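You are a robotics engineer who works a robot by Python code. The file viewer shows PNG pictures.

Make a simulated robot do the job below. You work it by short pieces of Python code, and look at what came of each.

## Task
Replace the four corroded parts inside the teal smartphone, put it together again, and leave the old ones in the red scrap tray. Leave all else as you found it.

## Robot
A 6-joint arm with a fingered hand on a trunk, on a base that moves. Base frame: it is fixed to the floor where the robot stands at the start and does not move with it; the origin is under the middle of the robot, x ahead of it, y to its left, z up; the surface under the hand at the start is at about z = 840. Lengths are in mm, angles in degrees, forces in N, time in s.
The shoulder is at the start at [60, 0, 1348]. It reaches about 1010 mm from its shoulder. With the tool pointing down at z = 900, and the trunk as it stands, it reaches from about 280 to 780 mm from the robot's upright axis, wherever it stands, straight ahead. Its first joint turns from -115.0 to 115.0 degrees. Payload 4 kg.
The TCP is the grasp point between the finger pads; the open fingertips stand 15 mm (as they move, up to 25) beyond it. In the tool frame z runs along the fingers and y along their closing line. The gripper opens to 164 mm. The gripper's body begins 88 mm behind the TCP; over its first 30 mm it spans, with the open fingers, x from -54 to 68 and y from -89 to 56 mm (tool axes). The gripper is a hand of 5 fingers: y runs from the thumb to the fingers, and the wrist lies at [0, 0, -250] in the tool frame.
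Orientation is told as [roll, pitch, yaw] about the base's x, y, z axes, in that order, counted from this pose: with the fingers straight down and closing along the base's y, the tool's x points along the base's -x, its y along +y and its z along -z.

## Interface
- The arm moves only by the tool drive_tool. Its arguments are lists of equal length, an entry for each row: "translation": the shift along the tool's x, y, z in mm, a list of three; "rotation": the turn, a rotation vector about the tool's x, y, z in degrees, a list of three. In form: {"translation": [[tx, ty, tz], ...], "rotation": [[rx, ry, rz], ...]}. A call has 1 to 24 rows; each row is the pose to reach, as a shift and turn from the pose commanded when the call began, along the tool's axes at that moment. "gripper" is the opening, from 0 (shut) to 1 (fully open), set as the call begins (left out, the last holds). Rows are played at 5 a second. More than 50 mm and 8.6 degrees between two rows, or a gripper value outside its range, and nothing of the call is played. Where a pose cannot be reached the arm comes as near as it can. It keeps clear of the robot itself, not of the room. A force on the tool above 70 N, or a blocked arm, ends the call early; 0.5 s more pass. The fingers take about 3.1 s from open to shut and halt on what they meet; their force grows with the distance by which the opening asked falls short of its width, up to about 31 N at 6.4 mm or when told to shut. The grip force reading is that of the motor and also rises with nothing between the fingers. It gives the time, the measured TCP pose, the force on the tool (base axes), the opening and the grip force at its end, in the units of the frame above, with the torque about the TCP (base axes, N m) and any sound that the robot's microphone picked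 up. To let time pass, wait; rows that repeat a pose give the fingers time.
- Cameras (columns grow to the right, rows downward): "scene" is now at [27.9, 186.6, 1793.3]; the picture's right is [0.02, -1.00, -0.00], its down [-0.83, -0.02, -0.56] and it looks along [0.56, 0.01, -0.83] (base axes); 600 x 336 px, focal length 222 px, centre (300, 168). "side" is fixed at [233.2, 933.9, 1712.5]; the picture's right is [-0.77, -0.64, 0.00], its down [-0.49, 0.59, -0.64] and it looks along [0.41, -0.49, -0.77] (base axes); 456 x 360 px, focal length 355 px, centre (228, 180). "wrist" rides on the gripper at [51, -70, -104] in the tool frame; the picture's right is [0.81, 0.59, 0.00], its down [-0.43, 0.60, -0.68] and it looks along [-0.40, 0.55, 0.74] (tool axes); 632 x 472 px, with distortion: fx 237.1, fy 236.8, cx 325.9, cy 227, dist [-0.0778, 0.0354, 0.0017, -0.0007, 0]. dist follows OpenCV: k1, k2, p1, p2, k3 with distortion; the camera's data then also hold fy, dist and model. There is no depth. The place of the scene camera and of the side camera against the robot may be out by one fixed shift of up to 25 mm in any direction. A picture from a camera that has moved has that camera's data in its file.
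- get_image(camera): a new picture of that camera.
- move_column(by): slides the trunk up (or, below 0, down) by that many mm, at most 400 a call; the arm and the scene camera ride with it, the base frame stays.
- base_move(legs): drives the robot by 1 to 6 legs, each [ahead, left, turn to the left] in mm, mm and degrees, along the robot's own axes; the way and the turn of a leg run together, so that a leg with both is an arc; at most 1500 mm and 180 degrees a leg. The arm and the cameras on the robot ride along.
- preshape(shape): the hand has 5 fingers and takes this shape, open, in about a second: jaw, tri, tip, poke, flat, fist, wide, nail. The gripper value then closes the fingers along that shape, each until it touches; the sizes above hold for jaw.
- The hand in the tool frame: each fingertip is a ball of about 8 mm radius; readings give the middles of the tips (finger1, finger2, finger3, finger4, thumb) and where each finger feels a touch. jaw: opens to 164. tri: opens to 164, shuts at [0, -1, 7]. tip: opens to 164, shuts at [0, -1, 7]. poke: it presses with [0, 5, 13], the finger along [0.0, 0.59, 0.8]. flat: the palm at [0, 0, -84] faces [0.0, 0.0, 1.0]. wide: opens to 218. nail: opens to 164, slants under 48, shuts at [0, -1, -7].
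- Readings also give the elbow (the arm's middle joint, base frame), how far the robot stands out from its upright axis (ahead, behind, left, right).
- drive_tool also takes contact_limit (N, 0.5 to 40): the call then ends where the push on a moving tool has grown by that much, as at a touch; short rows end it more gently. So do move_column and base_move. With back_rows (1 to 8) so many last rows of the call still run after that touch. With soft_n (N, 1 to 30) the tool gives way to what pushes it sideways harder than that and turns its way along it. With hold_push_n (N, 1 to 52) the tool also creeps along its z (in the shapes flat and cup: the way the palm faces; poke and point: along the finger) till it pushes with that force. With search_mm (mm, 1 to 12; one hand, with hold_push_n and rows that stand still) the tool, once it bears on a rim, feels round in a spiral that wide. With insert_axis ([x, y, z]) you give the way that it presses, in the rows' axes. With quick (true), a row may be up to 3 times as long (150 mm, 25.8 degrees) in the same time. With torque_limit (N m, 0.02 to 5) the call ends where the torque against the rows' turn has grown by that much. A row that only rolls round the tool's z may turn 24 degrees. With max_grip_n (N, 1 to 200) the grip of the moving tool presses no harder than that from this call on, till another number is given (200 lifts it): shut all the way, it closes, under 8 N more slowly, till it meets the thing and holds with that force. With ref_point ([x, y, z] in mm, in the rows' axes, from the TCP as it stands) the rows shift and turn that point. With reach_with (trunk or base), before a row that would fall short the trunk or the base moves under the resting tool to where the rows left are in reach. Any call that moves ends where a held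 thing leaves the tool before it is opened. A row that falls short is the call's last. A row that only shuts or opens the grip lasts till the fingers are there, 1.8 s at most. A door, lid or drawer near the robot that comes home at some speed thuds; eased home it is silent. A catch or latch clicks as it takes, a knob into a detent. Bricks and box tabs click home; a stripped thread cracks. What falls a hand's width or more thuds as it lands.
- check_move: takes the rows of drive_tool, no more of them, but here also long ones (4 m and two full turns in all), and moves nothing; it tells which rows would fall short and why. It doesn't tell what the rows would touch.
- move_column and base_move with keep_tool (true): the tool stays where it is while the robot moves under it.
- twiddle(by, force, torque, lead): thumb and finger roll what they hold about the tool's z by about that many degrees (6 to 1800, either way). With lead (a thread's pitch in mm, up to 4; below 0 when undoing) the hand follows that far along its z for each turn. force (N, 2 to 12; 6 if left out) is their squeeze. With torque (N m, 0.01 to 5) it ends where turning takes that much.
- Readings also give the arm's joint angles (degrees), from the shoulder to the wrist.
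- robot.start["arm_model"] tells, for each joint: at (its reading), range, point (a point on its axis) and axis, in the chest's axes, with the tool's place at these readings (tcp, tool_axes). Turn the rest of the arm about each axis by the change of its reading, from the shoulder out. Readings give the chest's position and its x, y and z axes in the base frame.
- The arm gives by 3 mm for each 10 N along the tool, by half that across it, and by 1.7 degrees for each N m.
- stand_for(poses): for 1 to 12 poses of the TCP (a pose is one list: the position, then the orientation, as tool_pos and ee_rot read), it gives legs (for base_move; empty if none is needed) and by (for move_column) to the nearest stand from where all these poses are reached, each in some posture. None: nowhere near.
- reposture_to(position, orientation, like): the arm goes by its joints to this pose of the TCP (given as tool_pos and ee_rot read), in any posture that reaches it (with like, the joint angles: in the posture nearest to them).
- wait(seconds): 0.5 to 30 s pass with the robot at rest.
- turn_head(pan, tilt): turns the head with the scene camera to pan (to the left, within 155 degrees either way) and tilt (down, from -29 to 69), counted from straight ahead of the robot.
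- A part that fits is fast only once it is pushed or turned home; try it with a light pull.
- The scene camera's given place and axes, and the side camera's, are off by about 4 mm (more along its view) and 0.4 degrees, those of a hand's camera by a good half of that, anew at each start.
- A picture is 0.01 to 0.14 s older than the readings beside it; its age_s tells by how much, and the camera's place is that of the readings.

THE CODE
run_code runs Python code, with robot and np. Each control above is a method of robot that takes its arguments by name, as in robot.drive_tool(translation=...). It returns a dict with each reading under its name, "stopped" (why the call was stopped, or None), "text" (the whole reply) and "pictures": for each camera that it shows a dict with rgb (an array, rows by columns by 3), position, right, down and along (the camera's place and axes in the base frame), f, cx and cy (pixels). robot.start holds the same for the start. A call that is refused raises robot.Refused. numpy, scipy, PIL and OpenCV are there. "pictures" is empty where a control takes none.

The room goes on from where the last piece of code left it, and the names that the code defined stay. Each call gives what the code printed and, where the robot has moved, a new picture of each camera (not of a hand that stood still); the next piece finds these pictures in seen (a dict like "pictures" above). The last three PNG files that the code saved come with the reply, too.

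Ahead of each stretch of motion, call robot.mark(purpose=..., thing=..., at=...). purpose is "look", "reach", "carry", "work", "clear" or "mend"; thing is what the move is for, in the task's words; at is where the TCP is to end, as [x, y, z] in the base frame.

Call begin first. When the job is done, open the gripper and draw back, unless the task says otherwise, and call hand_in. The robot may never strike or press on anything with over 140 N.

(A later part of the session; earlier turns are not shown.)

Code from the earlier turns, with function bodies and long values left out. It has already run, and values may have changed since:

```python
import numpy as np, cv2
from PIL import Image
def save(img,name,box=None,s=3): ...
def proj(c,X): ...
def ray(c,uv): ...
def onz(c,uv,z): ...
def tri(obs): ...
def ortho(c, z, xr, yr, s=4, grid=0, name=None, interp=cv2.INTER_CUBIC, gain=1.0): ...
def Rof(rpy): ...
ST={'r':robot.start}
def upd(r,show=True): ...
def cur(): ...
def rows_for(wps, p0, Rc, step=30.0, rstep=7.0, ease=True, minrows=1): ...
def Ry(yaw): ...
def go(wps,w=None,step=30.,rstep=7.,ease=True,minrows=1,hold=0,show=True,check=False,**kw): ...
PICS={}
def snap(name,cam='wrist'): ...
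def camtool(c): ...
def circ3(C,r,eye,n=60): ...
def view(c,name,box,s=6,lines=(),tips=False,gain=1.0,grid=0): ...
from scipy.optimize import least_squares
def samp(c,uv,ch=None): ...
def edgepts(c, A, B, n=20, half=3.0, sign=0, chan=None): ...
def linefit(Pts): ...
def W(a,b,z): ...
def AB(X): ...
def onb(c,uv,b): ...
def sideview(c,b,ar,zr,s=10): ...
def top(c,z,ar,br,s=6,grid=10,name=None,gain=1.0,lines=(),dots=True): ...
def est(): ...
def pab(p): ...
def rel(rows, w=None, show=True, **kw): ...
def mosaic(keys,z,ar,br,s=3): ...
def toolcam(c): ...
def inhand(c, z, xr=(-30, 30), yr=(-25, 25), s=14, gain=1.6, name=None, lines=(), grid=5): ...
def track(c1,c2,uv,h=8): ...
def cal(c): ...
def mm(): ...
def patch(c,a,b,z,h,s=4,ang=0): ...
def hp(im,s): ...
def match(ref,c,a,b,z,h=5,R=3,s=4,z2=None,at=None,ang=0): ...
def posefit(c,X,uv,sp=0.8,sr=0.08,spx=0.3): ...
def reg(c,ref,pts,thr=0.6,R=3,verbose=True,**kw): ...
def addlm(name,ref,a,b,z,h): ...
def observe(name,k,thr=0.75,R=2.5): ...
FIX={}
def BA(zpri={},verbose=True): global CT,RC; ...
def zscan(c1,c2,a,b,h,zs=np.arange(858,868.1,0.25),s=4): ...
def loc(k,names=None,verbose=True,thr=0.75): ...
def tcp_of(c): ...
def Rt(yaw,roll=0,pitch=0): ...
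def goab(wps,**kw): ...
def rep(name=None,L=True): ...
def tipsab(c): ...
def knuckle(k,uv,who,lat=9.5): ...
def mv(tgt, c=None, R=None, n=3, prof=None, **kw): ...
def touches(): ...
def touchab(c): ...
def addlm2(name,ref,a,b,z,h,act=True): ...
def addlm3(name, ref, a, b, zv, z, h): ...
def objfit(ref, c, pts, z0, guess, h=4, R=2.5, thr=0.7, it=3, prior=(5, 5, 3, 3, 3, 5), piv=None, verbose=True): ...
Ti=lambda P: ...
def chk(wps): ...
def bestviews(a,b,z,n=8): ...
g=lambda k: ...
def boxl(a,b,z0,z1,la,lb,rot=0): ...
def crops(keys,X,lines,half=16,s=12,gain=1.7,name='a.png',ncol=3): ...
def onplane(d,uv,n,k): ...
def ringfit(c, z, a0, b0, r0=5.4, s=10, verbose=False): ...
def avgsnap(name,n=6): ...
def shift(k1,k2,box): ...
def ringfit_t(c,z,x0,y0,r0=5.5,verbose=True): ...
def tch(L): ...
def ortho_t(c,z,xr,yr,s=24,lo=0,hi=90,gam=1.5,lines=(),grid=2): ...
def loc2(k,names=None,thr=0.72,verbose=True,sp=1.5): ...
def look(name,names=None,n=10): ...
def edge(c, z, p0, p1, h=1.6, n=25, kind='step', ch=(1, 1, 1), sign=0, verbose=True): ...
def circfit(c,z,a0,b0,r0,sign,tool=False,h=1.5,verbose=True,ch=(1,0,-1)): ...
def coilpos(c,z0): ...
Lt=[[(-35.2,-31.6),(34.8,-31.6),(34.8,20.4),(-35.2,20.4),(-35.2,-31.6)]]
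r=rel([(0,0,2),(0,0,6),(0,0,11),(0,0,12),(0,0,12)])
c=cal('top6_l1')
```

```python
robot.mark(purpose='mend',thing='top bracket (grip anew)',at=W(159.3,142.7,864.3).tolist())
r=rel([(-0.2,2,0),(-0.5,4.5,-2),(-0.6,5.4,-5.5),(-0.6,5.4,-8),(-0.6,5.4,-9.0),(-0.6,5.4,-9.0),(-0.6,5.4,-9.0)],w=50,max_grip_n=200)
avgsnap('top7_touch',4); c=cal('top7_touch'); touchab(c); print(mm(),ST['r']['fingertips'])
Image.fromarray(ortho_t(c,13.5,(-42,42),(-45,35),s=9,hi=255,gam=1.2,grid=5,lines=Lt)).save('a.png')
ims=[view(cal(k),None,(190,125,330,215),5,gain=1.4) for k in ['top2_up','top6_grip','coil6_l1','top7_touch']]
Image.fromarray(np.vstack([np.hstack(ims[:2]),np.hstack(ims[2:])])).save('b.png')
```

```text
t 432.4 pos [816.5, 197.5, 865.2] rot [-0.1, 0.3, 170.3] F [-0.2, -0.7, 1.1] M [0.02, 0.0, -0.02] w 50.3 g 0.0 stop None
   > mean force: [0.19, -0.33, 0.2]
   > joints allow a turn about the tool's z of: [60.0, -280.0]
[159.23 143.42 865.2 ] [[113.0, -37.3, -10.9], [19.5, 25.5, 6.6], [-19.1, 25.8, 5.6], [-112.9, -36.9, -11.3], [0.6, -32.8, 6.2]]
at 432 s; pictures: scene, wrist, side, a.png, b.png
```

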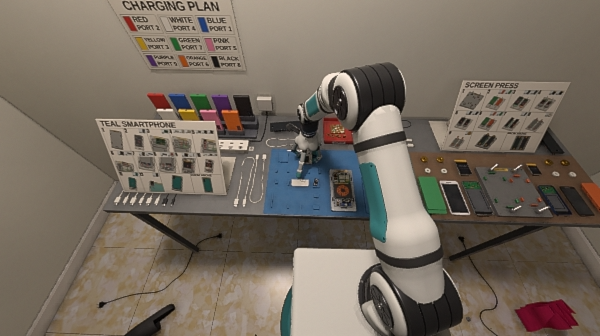

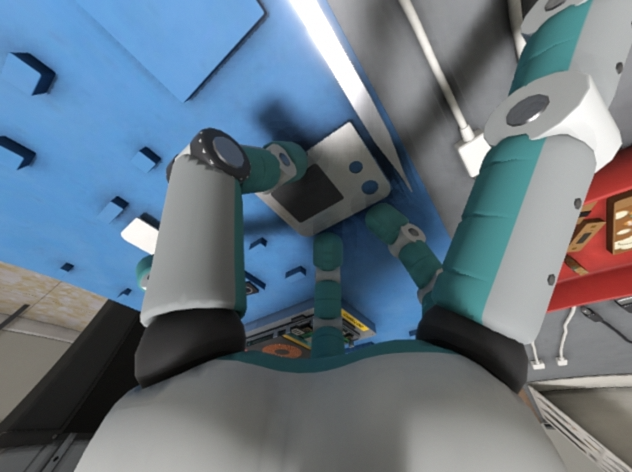

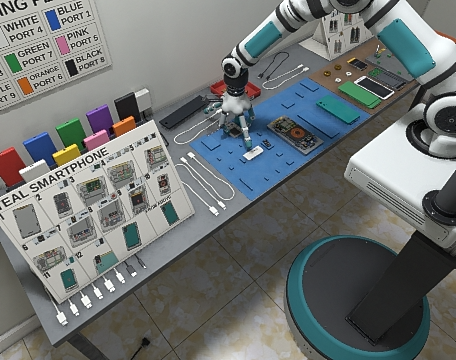

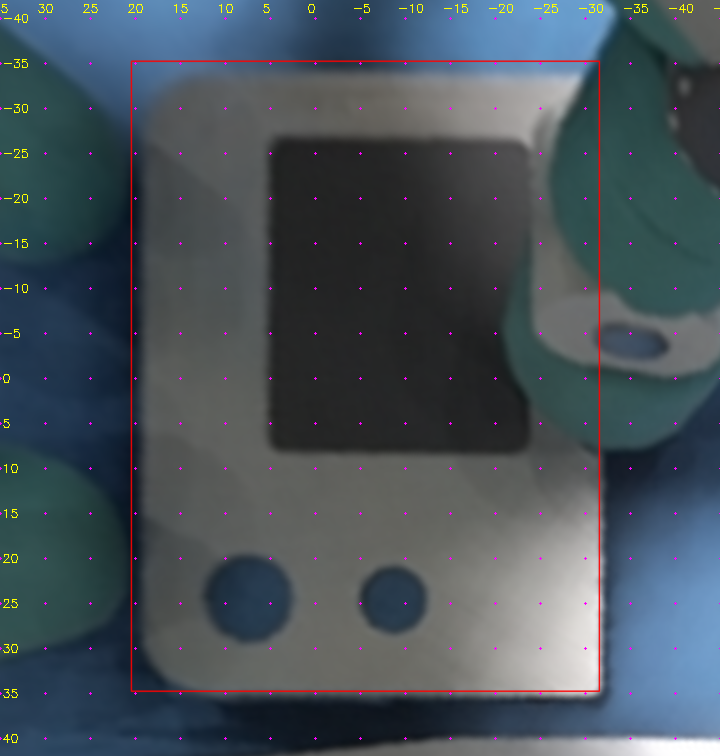

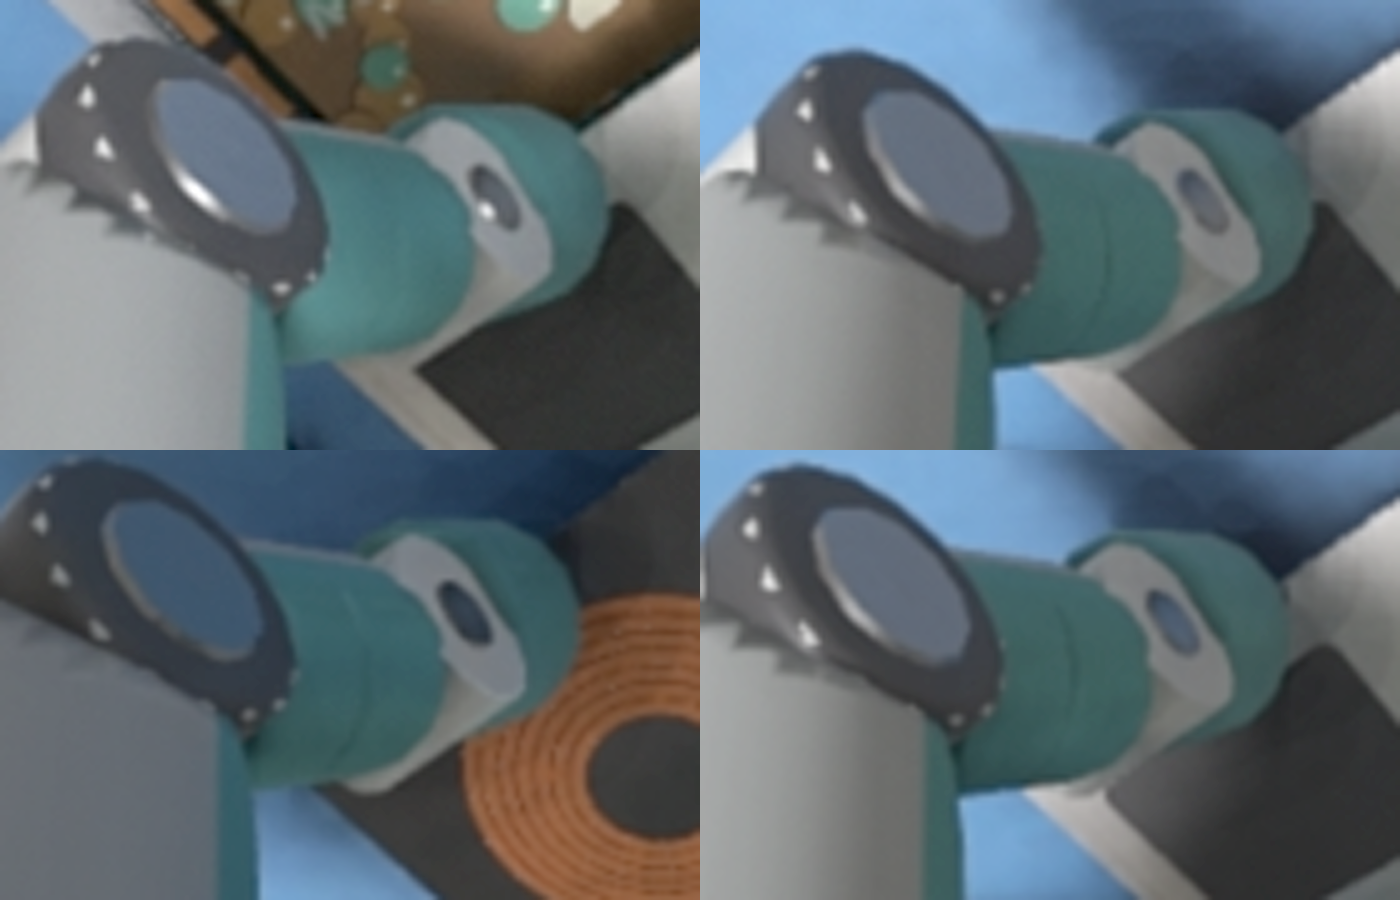

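```python
r=rel([(0.2,0.3,-0.4),(0.4,0.4,-1.1),(0.4,0.4,-1.7),(0.4,0.4,-1.7),(0.4,0.4,-1.7)],w=46.8)
avgsnap('top7_touch2',4); c=cal('top7_touch2'); touchab(c); print(mm(),ST['r']['fingertips'])
Image.fromarray(ortho_t(c,13.5,(-42,42),(-45,35),s=9,hi=255,gam=1.2,grid=5,lines=Lt)).save('a.png')
```

```text
t 433.6 pos [817.0, 196.8, 864.7] rot [-0.1, 0.3, 170.3] F [0.1, 0.0, 2.2] M [0.04, 0.02, 0.02] w 46.5 g 0.1 stop None
   > mean force: [0.18, 0.24, 1.77]
   > touch: [-, -, -, -, [-0.3, -30.1, 14.3]]
   > joints allow a turn about the tool's z of: [60.0, -280.0]
  touch th [159.44 172.94 850.45] off [0.1 1.1 7.9]
[159.85 142.81 864.7 ] [[113.0, -37.3, -10.9], [18.3, 26.1, 5.7], [-18.1, 25.9, 6.9], [-112.9, -36.9, -11.3], [-0.4, -31.2, 6.4]]
at 434 s; pictures: scene, wrist, side, a.png
```

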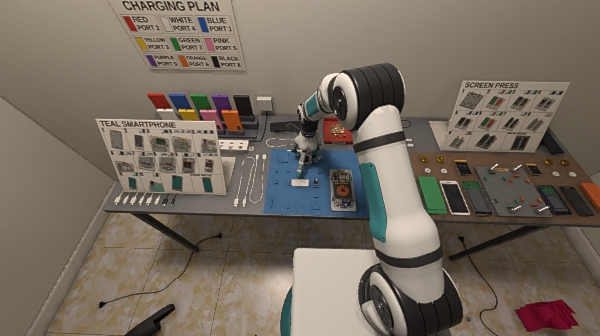

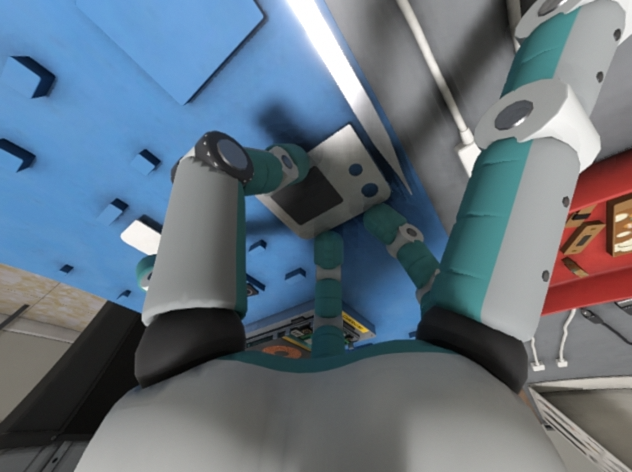

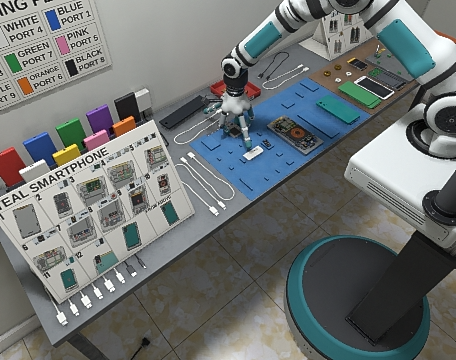

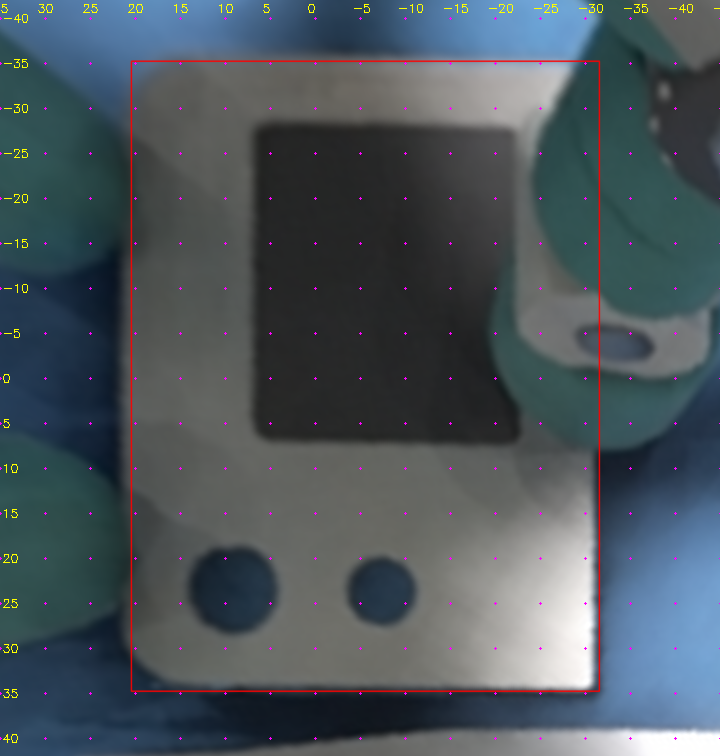

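```python
r=rel([(0,0,-0.1),(0,0,-0.2)]+[(0,0,-0.2)]*2,w=40.5,max_grip_n=4.5)
avgsnap('top7_grip',2); c=cal('top7_grip'); touchab(c); print(mm(),ST['r']['fingertips'])
Image.fromarray(ortho_t(c,13.5,(-42,42),(-45,35),s=9,hi=255,gam=1.2,grid=5,lines=Lt)).save('a.png')
ims=[view(cal(k),None,(190,125,330,215),5,gain=1.4) for k in ['top2_up','top6_grip','top7_grip','top2_grip']]
Image.fromarray(np.vstack([np.hstack(ims[:2]),np.hstack(ims[2:])])).save('b.png')
```

```text
t 434.8 pos [816.2, 196.3, 863.9] rot [-0.1, 0.3, 170.3] F [-0.3, 0.2, 0.2] M [0.03, 0.03, -0.01] w 44.6 g 4.3 stop None
   > mean force: [-0.11, 0.06, 0.93]
   > touch: [-, [20.1, 21.4, 13.0], [-17.7, 20.9, 14.0], -, [3.6, -30.5, 14.5]]
   > joints allow a turn about the tool's z of: [60.0, -280.0]
  touch f2 [179.45 120.93 850.97] off [ 2.6 -3.1  7.4]
  touch f3 [141.65 121.2  849.77] off [-1.7 -4.2  7.3]
  touch th [162.64 172.73 849.47] off [ 3.6 -1.6  8.5]
[159.15 142.18 863.9 ] [[102.4, -33.0, -1.4], [17.5, 24.5, 5.6], [-16.0, 25.1, 6.7], [-101.2, -32.9, -1.0], [0.0, -28.9, 6.0]]
at 435 s; pictures: scene, wrist, side, a.png, b.png
```

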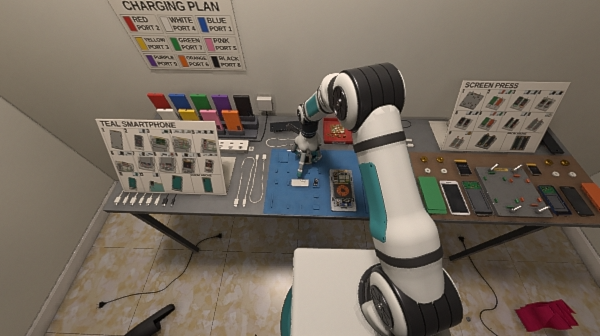

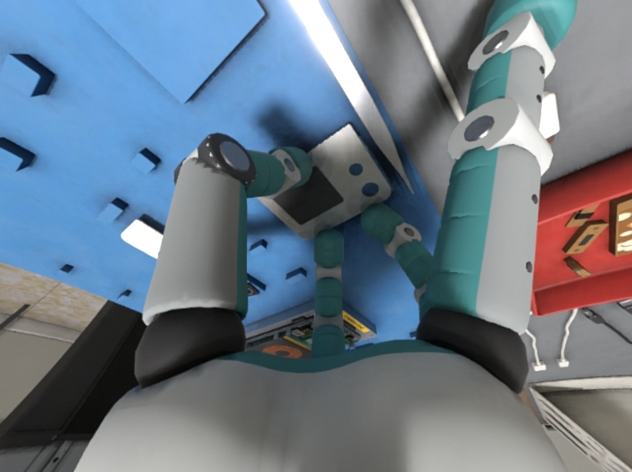

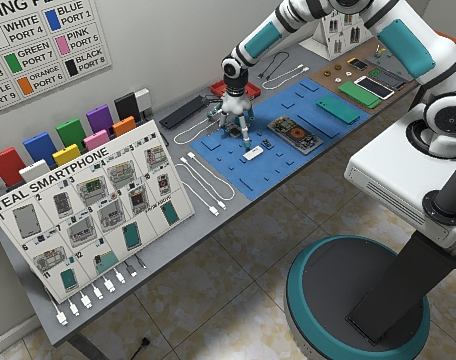

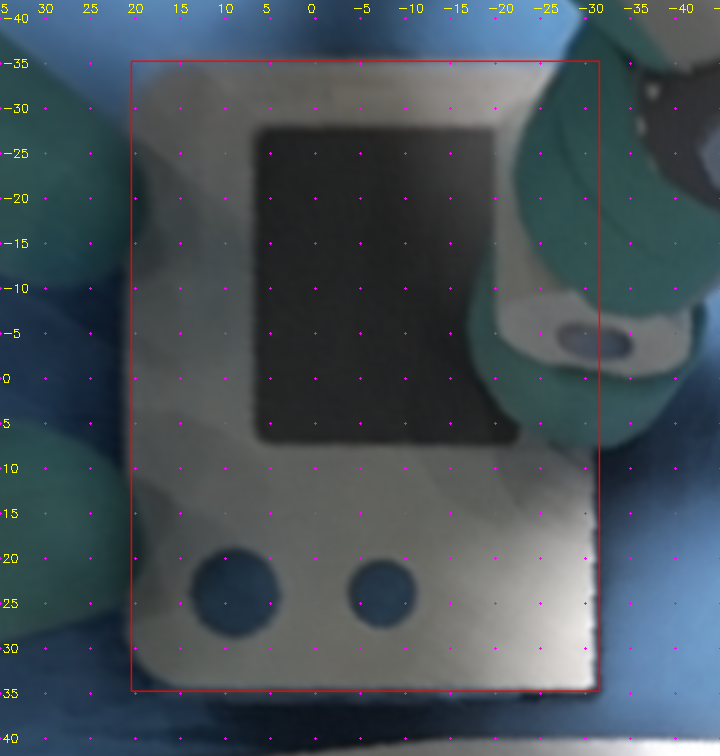

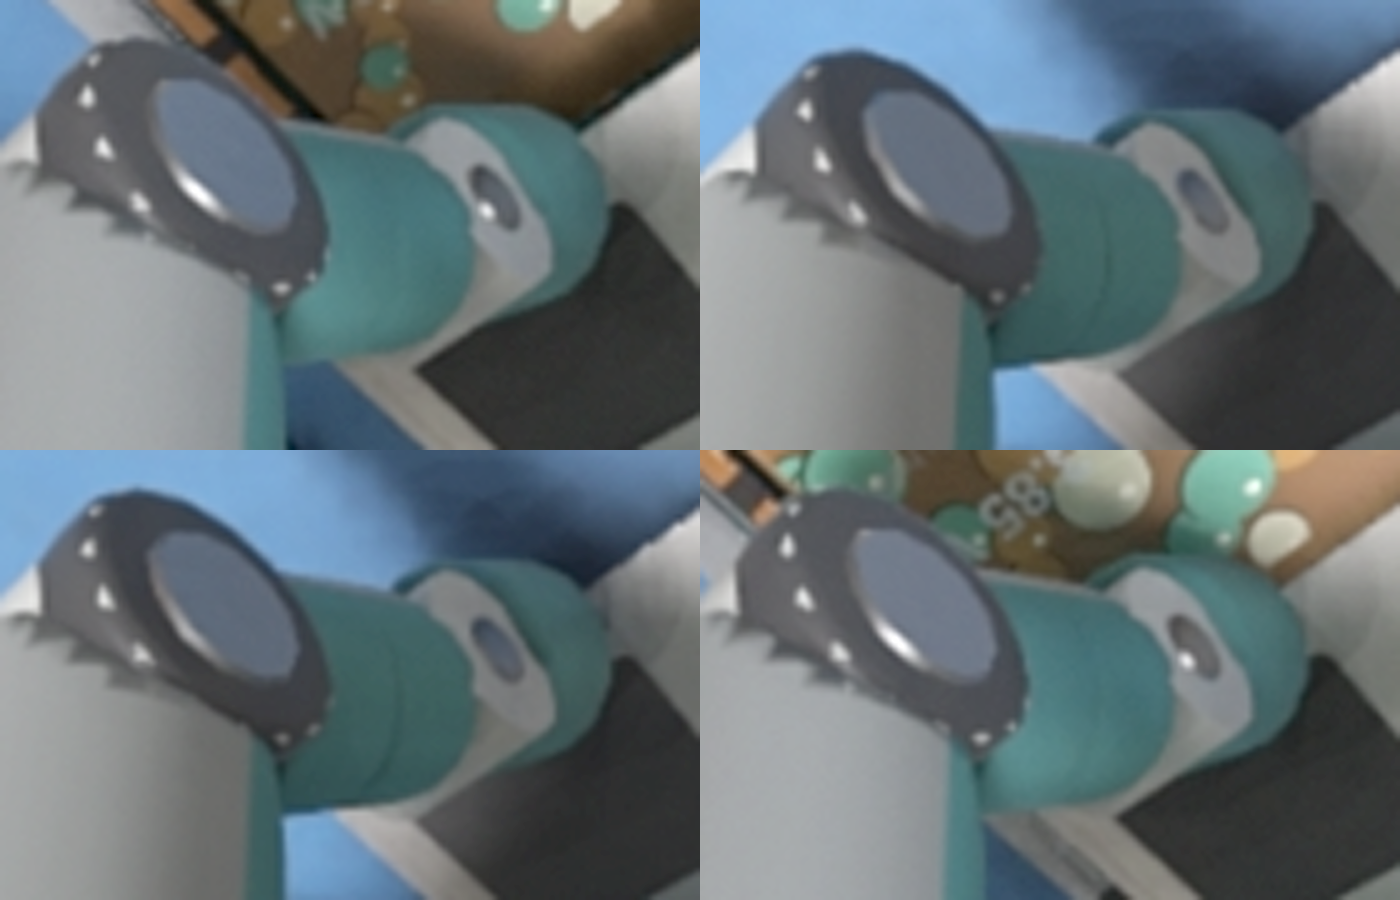

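```python
robot.mark(purpose='carry',thing='top bracket',at=W(55,0.9,879).tolist())
r=rel([(0,0,2),(0,0,6),(0,0,11),(0,0,13),(0,0,13)]); avgsnap('top7_l1',4); c=cal('top7_l1'); touchab(c)
if r['stopped'] is None and r['width']>42.5:
    r=goab([(150,128,889,-173),(105,65,892,-135),(60,6,890,-94),(55,0.9,884,-90)],step=25,rstep=7,hold=2)
    c=look('top7_over',n=6); touchab(c)
    zt=tcp_of(c)[0][2]-13.5
    ims=[top(c,zt,(15,85),(-42,42),s=8,gain=1.1,grid=10),top(g('top_touch'),865,(15,85),(-42,42),s=8,gain=1.1,grid=10)]
    Image.fromarray(np.hstack(ims)).save('b.png')
Image.fromarray(ortho_t(c,13.5,(-42,42),(-45,35),s=9,hi=255,gam=1.2,grid=5,lines=Lt)).save('a.png')
```

```text
t 435.9 pos [816.6, 198.1, 876.5] rot [0.0, 0.5, 170.3] F [0.0, 1.0, 0.4] M [0.03, 0.04, 0.03] w 44.7 g 4.0 stop None
   > touch: [-, [18.8, 20.5, 14.7], [-18.6, 20.9, 13.0], -, [-3.3, -30.0, 13.5]]
   > joints allow a turn about the tool's z of: [60.0, -280.0]
  touch f2 [178.28 123.64 861.96] off [ 1.3 -4.   9.1]
  touch f3 [140.87 123.01 863.34] off [-2.6 -4.2  6.3]
  touch th [155.86 174.   862.97] off [-3.3 -1.1  7.5]
t 439.8 pos [689.2, 75.9, 883.4] rot [-0.2, -0.1, -100.3] F [-0.3, 0.3, -0.3] M [0.0, -0.03, 0.02] w 44.1 g 4.6 stop None
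   > mean force: [-0.35, -0.4, 0.0]
   > touch: [-, [19.0, 20.0, 14.1], [-17.1, 20.0, 13.3], -, [-2.8, -31.8, 14.4]]
   > joints allow a turn about the tool's z of: [160.0, -170.0]
loc2: too few ['scrFL']
  touch f2 [ 75.14  20.36 869.2 ] off [ 1.5 -4.5  8.5]
  touch f3 [ 74.99 -15.74 870.06] off [-1.1 -3.   7.1]
  touch th [ 23.25  -1.22 869.12] off [-2.8 -2.9  8.4]
at 440 s; pictures: scene, wrist, side, b.png, a.png
```

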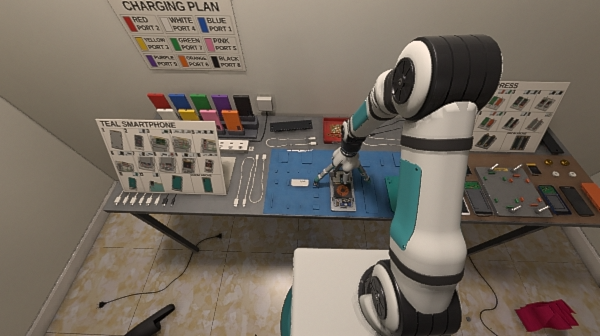

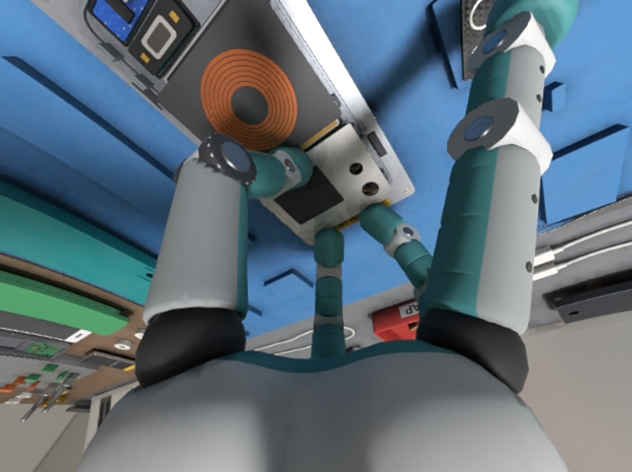

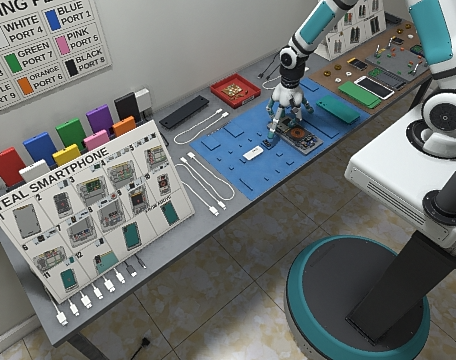

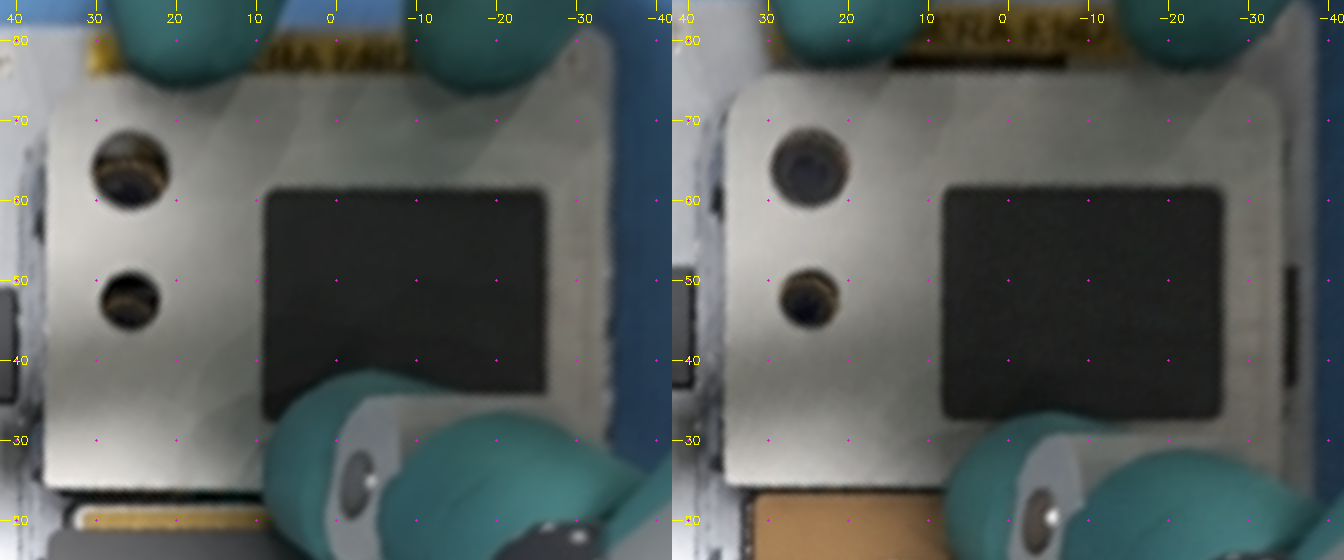

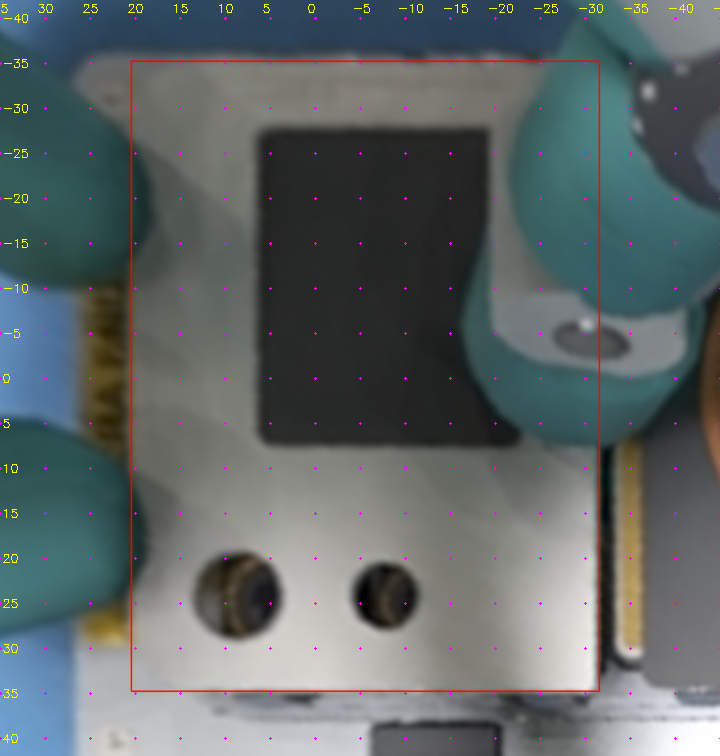

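```python
addlm2('coilC','coil_down',-10.38,0.65,865.2,11.5)
addlm2('spkL','nspk_in3',-52.4,0,862.3,4)
addlm2('stopFL','top_touch',43,41.5,857.5,5); addlm2('stopFL2','top_touch',50,42,857.5,4)
for k in ['top_touch','top_above']:
    f=FIX[k]; 
    try: loc2(k)
    finally: FIX[k]=f
c=loc2('top7_over',thr=0.65)
ims=[top(x,857.5,(20,100),(10,130),s=6,gain=1.2,grid=10) for x in (c,g('top_touch'))]
Image.fromarray(np.hstack(ims)).save('a.png')
```

```text
loc top_touch 2 tcp [ 54.71   0.05 879.09] [ -0.2    0.4  -90.15] read [ 54.78  -0.11 879.3 ] res {'stopFL': 0.0, 'stopFL2': 0.0}
loc top_above 2 tcp [ 52.35   1.12 890.19] [  0.    -0.2  -90.05] read [ 51.88   0.79 889.1 ] res {'stopFL': 0.8, 'stopFL2': 1.6}
loc top7_over 5 tcp [ 54.58   1.61 884.48] [ -0.2   -0.1  -90.29] read [ 55.11   1.47 883.4 ] res {'coilC': 0.3, 'scrFL': 0.4, 'spkL': 0.3, 'stopFL': 0.1, 'stopFL2': 0.3}
at 440 s; pictures: a.png
```

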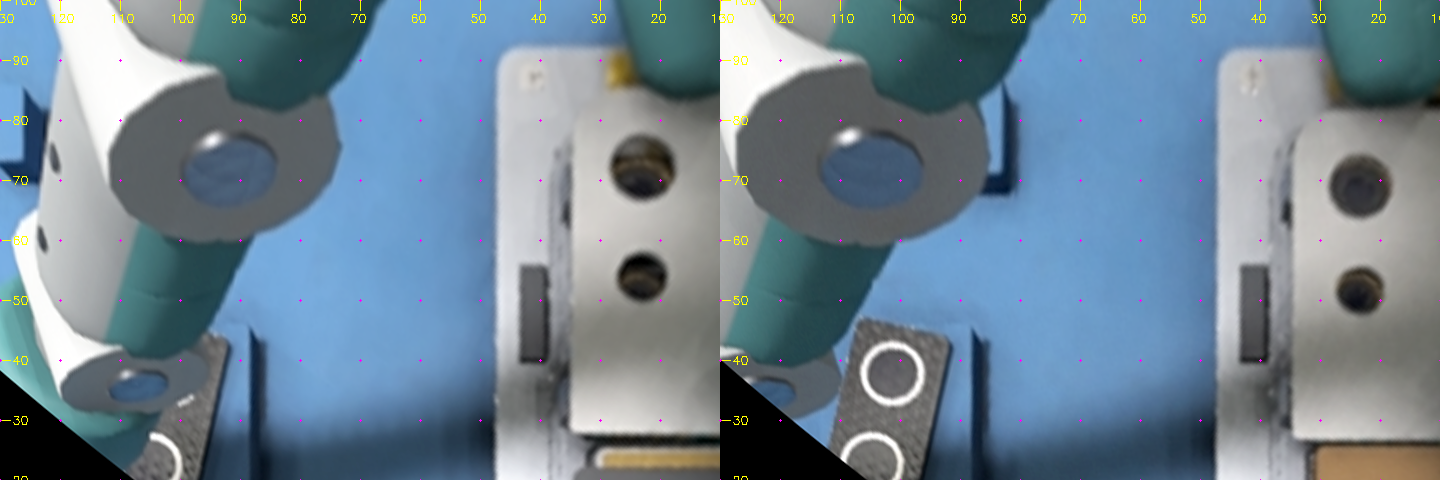

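```python
def brk(c,guess):
    ref=FIX['top_touch']; z0=865.0
    E=[((61.6,5),(61.6,-23)),((58,8.2),(41,8.2)),((58,-26.9),(40,-26.9)),((24.2,32),(24.2,12)),((28,35.4),(55,35.4))]
    z=z0+guess[2]; out=[]
    for p0,p1 in E:
        e0,e1,_=edge(ref,z0,p0,p1,h=1.2,n=15,verbose=False); f0,f1,_=edge(c,z,np.add(p0,guess[:2]),np.add(p1,guess[:2]),h=1.5,n=15,verbose=False)
        u=(e1-e0)/np.linalg.norm(e1-e0); v=np.array([-u[1],u[0]]); out+= [(e0,f0,v),(e1,f1,v)]
    for (a,b,r0) in [(64,25,4.8),(47.8,25,3.7)]:
        x=circfit(ref,z0,a,b,r0,1,ch=(1,1,1),h=1.0,verbose=False); y=circfit(c,z,a+guess[0],b+guess[1],r0,1,ch=(1,1,1),h=1.3,verbose=False)
        out+=[(x[:2],y[:2],np.array([1,0])),(x[:2],y[:2],np.array([0,1]))]
    p=pab(c['position']); piv=np.array([50,0.6])
    def f(x):
        t=np.radians(x[3]); M=np.array([[np.cos(t),-np.sin(t)],[np.sin(t),np.cos(t)]]); R=[]
        for e,q,v in out:
            P=M@(e-piv)+piv+x[:2]; A=p[:2]+(P-p[:2])*(p[2]-z)/(p[2]-z0-x[2]); R.append((A-q)@v)
        return np.array(R)
    o=least_squares(f,list(guess)+[0],loss='cauchy',f_scale=0.15); print('bracket off',o.x.round(2),'res',o.fun.round(2)); return o.x
x=brk(c,(-0.8,0.8,6.0))
```

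```text
bracket off [-1.23  1.18  6.65 -0.16] res [ 0.   -0.03 -0.    0.04 -0.04 -0.01 -0.11  0.02 -0.01  0.05  0.07 -0.03  0.02 -0.03]
at 440 s; pictures: none, as the robot has not moved
```

```python
r=rel([(0.6,-0.6,-1.6,0.1),(1.2,-1.15,-3.6,0.15),(1.2,-1.15,-4.7,0.15),(1.2,-1.15,-4.7,0.15),(1.2,-1.15,-4.7,0.15)])
c=look('top7_low',n=6); touchab(c); x=brk(c,(0,0,2.0))
```

```text
t 440.9 pos [690.2, 74.8, 878.8] rot [-0.3, 0.1, -100.3] F [-0.5, 0.9, 0.7] M [0.02, -0.02, 0.01] w 44.2 g 4.6 stop None
   > mean force: [-0.47, 0.27, 0.88]
   > touch: [-, [18.4, 19.9, 13.8], [-17.2, 20.4, 12.6], -, [-3.3, -31.7, 14.0]]
   > joints allow a turn about the tool's z of: [160.0, -170.0]
loc top7_low 5 tcp [ 56.24   0.03 879.  ] [ -0.3   0.1 -90.3] read [ 56.28   0.56 878.8 ] res {'coilC': 0.4, 'scrFL': 0.2, 'spkL': 0.2, 'stopFL': 0.3, 'stopFL2': 0.0}
  touch f2 [ 76.17  18.35 865.13] off [ 0.9 -4.6  8.2]
  touch f3 [ 76.49 -17.26 866.27] off [-1.2 -2.6  6.4]
  touch th [ 24.46  -3.09 865.16] off [-3.3 -2.8  8. ]
bracket off [ 0.4  -0.33  1.09 -0.24] res [-0.01 -0.02 -0.02 -0.   -0.01 -0.02 -0.05 -0.01 -0.06  0.06  0.07 -0.03  0.02 -0.02]
at 441 s; pictures: scene, wrist, side
```

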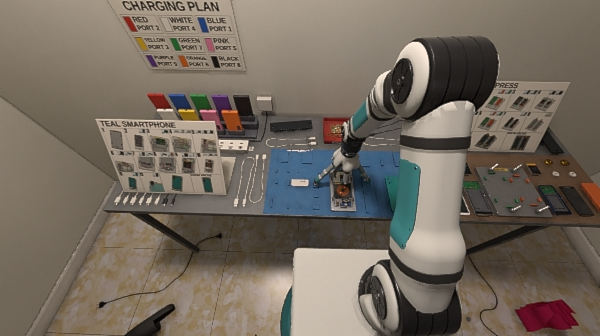

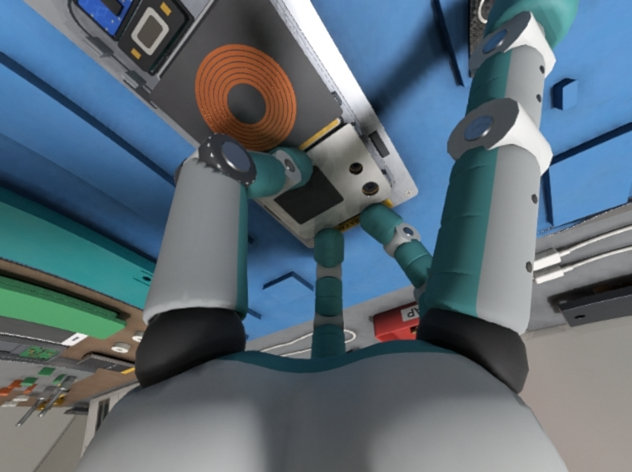

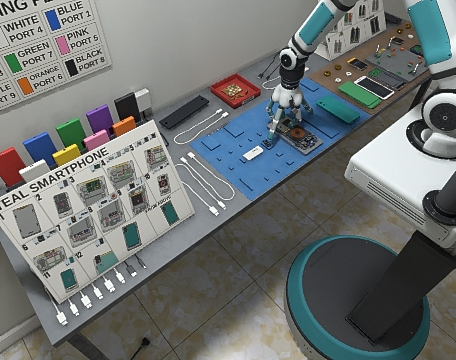

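```python
robot.mark(purpose='work',thing='top bracket (press home)',at=W(55.9,0.3,877.8).tolist())
r=rel([(-0.3,0.25,-0.4,0.2),(-0.4,0.3,-1.0,0.25),(-0.4,0.3,-1.5,0.25),(-0.4,0.3,-1.5,0.25),(-0.4,0.3,-1.5,0.25)])
c=look('top7_in',n=4); touchab(c); x=brk(c,(0,0,0.3))
```

```text
t 442.0 pos [690.6, 74.2, 877.3] rot [-0.2, -0.1, -99.8] F [1.4, -0.9, 0.9] M [0.0, -0.07, 0.0] w 44.2 g 4.8 stop None
   > mean force: [1.3, -1.0, 0.29]
   > touch: [-, [18.3, 20.7, 13.5], [-16.8, 20.6, 12.6], -, [-2.9, -31.2, 13.6]]
   > joints allow a turn about the tool's z of: [160.0, -170.0]
   > heard: snap
loc top7_in 5 tcp [ 55.34   0.64 878.22] [ -0.2   -0.1  -89.82] read [ 56.78   0.04 877.3 ] res {'coilC': 0.4, 'scrFL': 0.7, 'spkL': 0.3, 'stopFL': 0.2, 'stopFL2': 1.5}
  touch f2 [ 75.93  18.98 864.61] off [ 0.8 -3.8  7.9]
  touch f3 [ 75.94 -16.12 865.57] off [-0.8 -2.4  6.4]
  touch th [ 24.1   -2.38 864.73] off [-2.9 -2.3  7.6]
bracket off [-0.17  0.08  0.25  0.25] res [-0.02 -0.02 -0.02  0.02 -0.02  0.01 -0.02  0.01 -0.02  0.04  0.04 -0.03  0.01 -0.  ]
at 442 s; pictures: scene, wrist, side
```

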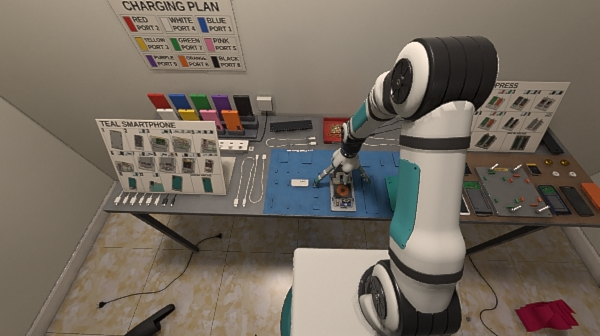

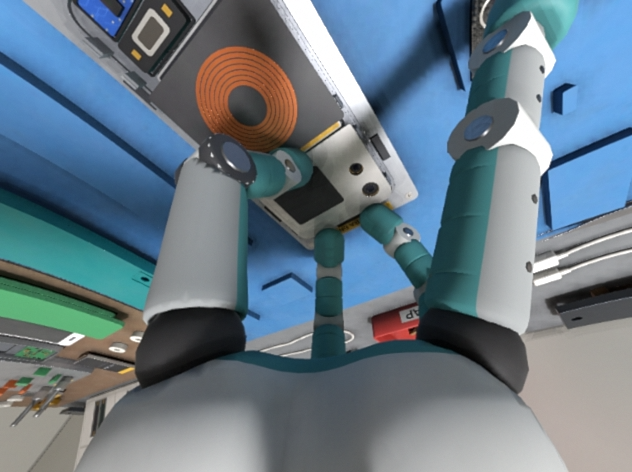

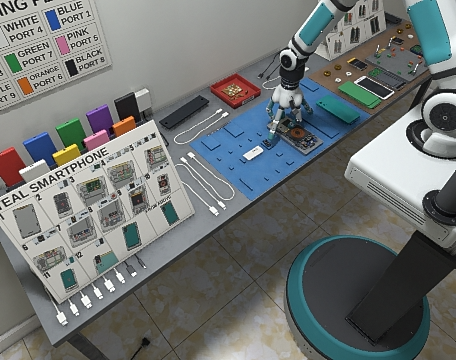

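```python
robot.mark(purpose='work',thing='top bracket (light pull check)',at=W(55.4,0.6,880).tolist())
r=rel([(0.2,0,0.9),(0.2,0,1.8),(0.2,0,1.8),(0.2,0,1.8)],w=40.5,max_grip_n=2)
c=look('top7_pull',n=2); touchab(c); x=brk(c,(0,0,0.3))
for k in ['bot_above','bot_touch','bot_grip','bot2_up','bot_overpad','bot_onpad2','bot_parked']: print(k,*tcp_of(g(k)),pab(np.array(PICS[k]['tool_pos'])),np.array(PICS[k]['tips'])[[1,2,4]].tolist())
ims=[ortho_t(cal('bot2_up'),-1,(-42,42),(-30,25),s=8,hi=255,gam=1.0,grid=5),top(g('bot_parked'),850,(-14,70),(130,215),s=8,gain=1.0,grid=10)]
Image.fromarray(np.hstack(ims)).save('a.png')
ims=[top(g(k),865,(-82,-32),(-42,42),s=12,gain=1.0,grid=5) for k in ['bot_above','bot_touch']]
Image.fromarray(np.vstack(ims)).save('b.png')
```

```text
t 443.3 pos [688.9, 75.9, 878.5] rot [-0.4, 0.0, -99.9] F [0.6, -1.6, -3.5] M [0.01, 0.03, -0.02] w 42.5 g 2.1 stop None
   > mean force: [0.91, -0.14, -2.47]
   > touch: [-, [19.6, 21.1, 15.3], [-18.5, 20.8, 13.9], -, [-4.5, -30.9, 14.9]]
   > joints allow a turn about the tool's z of: [160.0, -170.0]
loc top7_pull 4 tcp [ 54.89   0.79 878.91] [ -0.4   -0.   -89.87] read [ 54.81   1.42 878.5 ] res {'coilC': 0.4, 'spkL': 0.2, 'stopFL': 0.3, 'stopFL2': 0.4}
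  touch f2 [ 75.84  20.43 863.47] off [ 2.1 -3.4  9.7]
  touch f3 [ 75.63 -17.67 864.87] off [-3.4 -3.4  7. ]
  touch th [ 23.9   -3.78 864.23] off [-4.5 -2.   8.9]
bracket off [-0.3   0.02  0.15  0.14] res [-0.04 -0.   -0.04  0.02 -0.01  0.03  0.01  0.03  0.01 -0.    0.03 -0.01 -0.03  0.01]
bot_above [-53.54   0.32 874.58] [  0.2   -0.1  -90.15] [-54.5    1.03 874.4 ] [[16.0, 22.1, -6.7], [-15.2, 22.0, -6.6], [0.1, -27.1, -6.9]]
bot_touch [-53.59  -1.29 863.15] [  0.2   -0.09 -90.25] [-54.21  -1.15 863.3 ] [[16.0, 22.1, -6.7], [-15.2, 22.0, -6.6], [0.1, -27.1, -6.9]]
bot_grip [-54.44  -1.43 863.02] [  0.1   -0.1  -90.24] [-55.64  -1.71 862.8 ] [[11.2, 16.8, -8.4], [-12.1, 17.2, -7.9], [0.4, -22.5, -8.2]]
bot2_up [-59.6   -0.04 889.85] [  0.1   -0.1  -91.56] [-60.58  -0.75 890.6 ] [[11.2, 18.4, -7.9], [-12.5, 18.0, -7.6], [0.5, -21.5, -8.2]]
bot_overpad [ 35.6  170.56 860.  ] [  0.1    0.2  -90.15] [ 35.6  170.56 860.  ] [[11.2, 18.4, -7.9], [-12.5, 18.0, -7.6], [0.5, -21.5, -8.2]]
bot_onpad2 [ 32.02 170.74 849.2 ] [ -0.3    0.3  -90.25] [ 32.02 170.74 849.2 ] [[11.2, 18.4, -7.9], [-12.5, 18.0, -7.6], [0.5, -21.5, -8.2]]
bot_parked [ 29.29 164.65 868.67] [ -0.3    0.39 -90.35] [ 27.94 165.65 868.4 ] [[15.9, 22.5, -6.8], [-15.7, 22.8, -7.2], [-0.3, -27.8, -7.4]]
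at 443 s; pictures: scene, wrist, side, a.png, b.png
```

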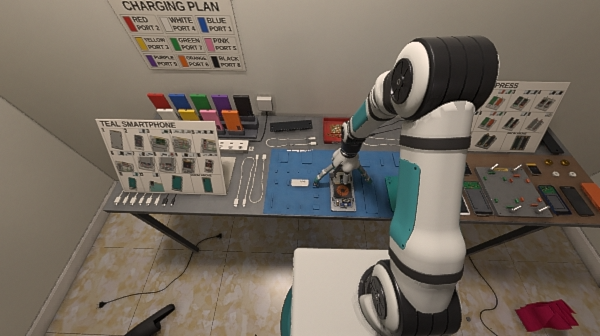

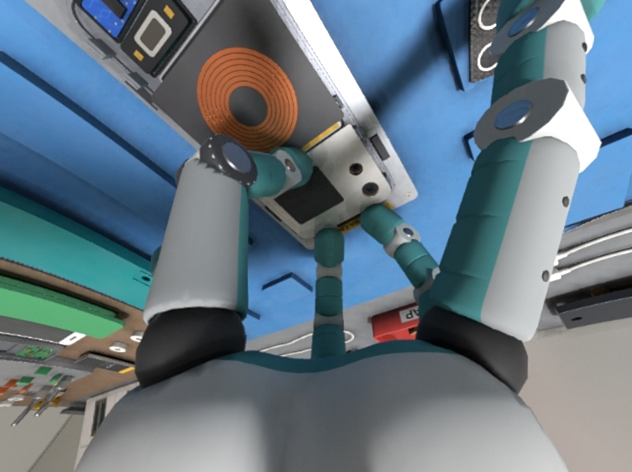

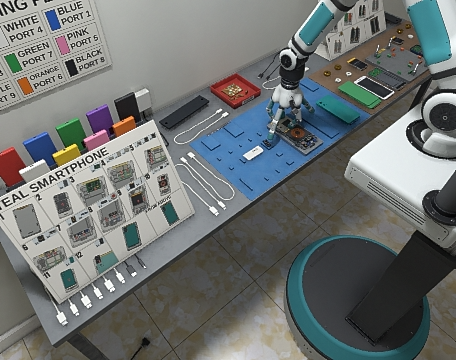

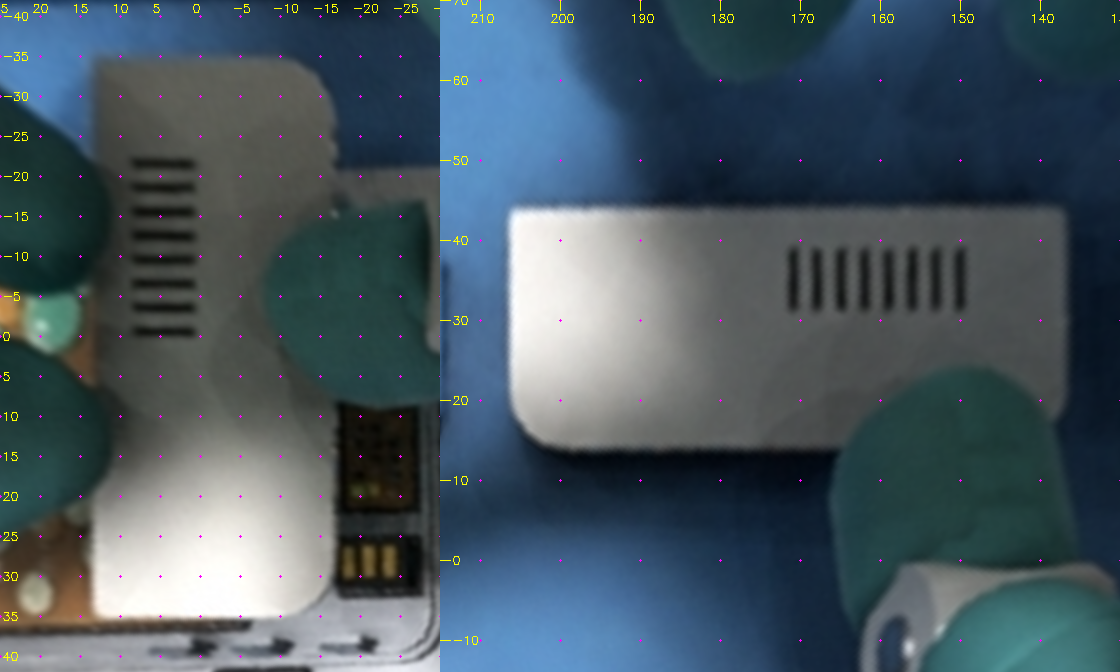

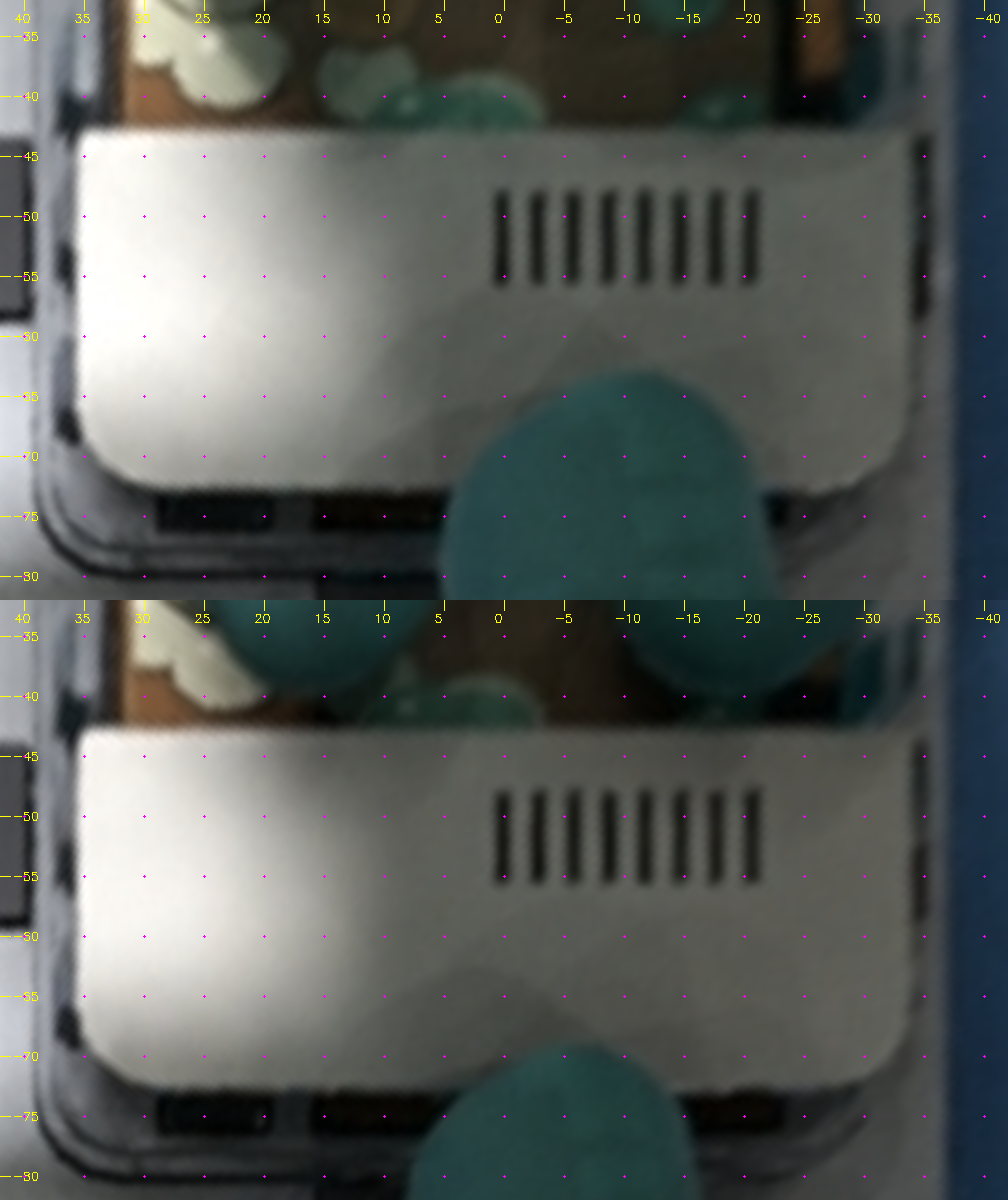

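```python
robot.mark(purpose='clear',thing='top bracket',at=W(50,35,897).tolist())
r=rel([(0.1,0,-0.6),(0.2,0,-0.3),(0.2,0.5,3),(0,4,9),(-2,16,15),(-5,34,19)],w=47.5,max_grip_n=200)
r=upd(robot.preshape(shape='nail'),False)
robot.mark(purpose='reach',thing='bottom plate',at=W(31.3,171.3,848.8).tolist())
r=goab([(40,110,897,-90),(32,165,885,-90),(31.3,171.3,860,-90)],w=36,step=14,rstep=7,hold=1)
c=look('bot6_above',n=4); print(tipsab(c))
LB=[[(-35,-17.4),(35,-17.4),(35,12.8),(-35,12.8),(-35,-17.4)]]
Image.fromarray(ortho_t(cal('bot6_above'),10,(-42,42),(-30,25),s=10,hi=255,gam=1.0,grid=5,lines=LB)).save('a.png')
```

```text
t 445.1 pos [690.7, 108.6, 897.7] rot [-0.3, -0.2, -99.9] F [0.4, 0.5, -0.9] M [0.0, -0.03, 0.0] w 49.0 g 0.2 stop None
   > joints allow a turn about the tool's z of: [160.0, -180.0]
t 449.4 pos [696.1, 249.0, 861.5] rot [0.0, 0.3, -99.9] F [-0.4, -1.4, 0.5] M [-0.03, 0.03, 0.03] w 35.3 g 0.0 stop None
   > joints allow a turn about the tool's z of: [140.0, -200.0]
loc bot6_above 4 tcp [ 30.8  170.93 861.11] [  0.01   0.29 -89.87] read [ 31.7  173.12 861.5 ] res {'coilC': 0.2, 'coin2': 0.4, 'jack': 1.9, 'spkL': 0.2}
[[ -5.26 282.99 872.28]
 [ 52.86 186.04 869.09]
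 [ 51.93 156.14 867.84]
 [ -3.96  62.91 867.75]
 [  4.79 170.94 867.51]]
at 449 s; pictures: scene, wrist, side, a.png
```

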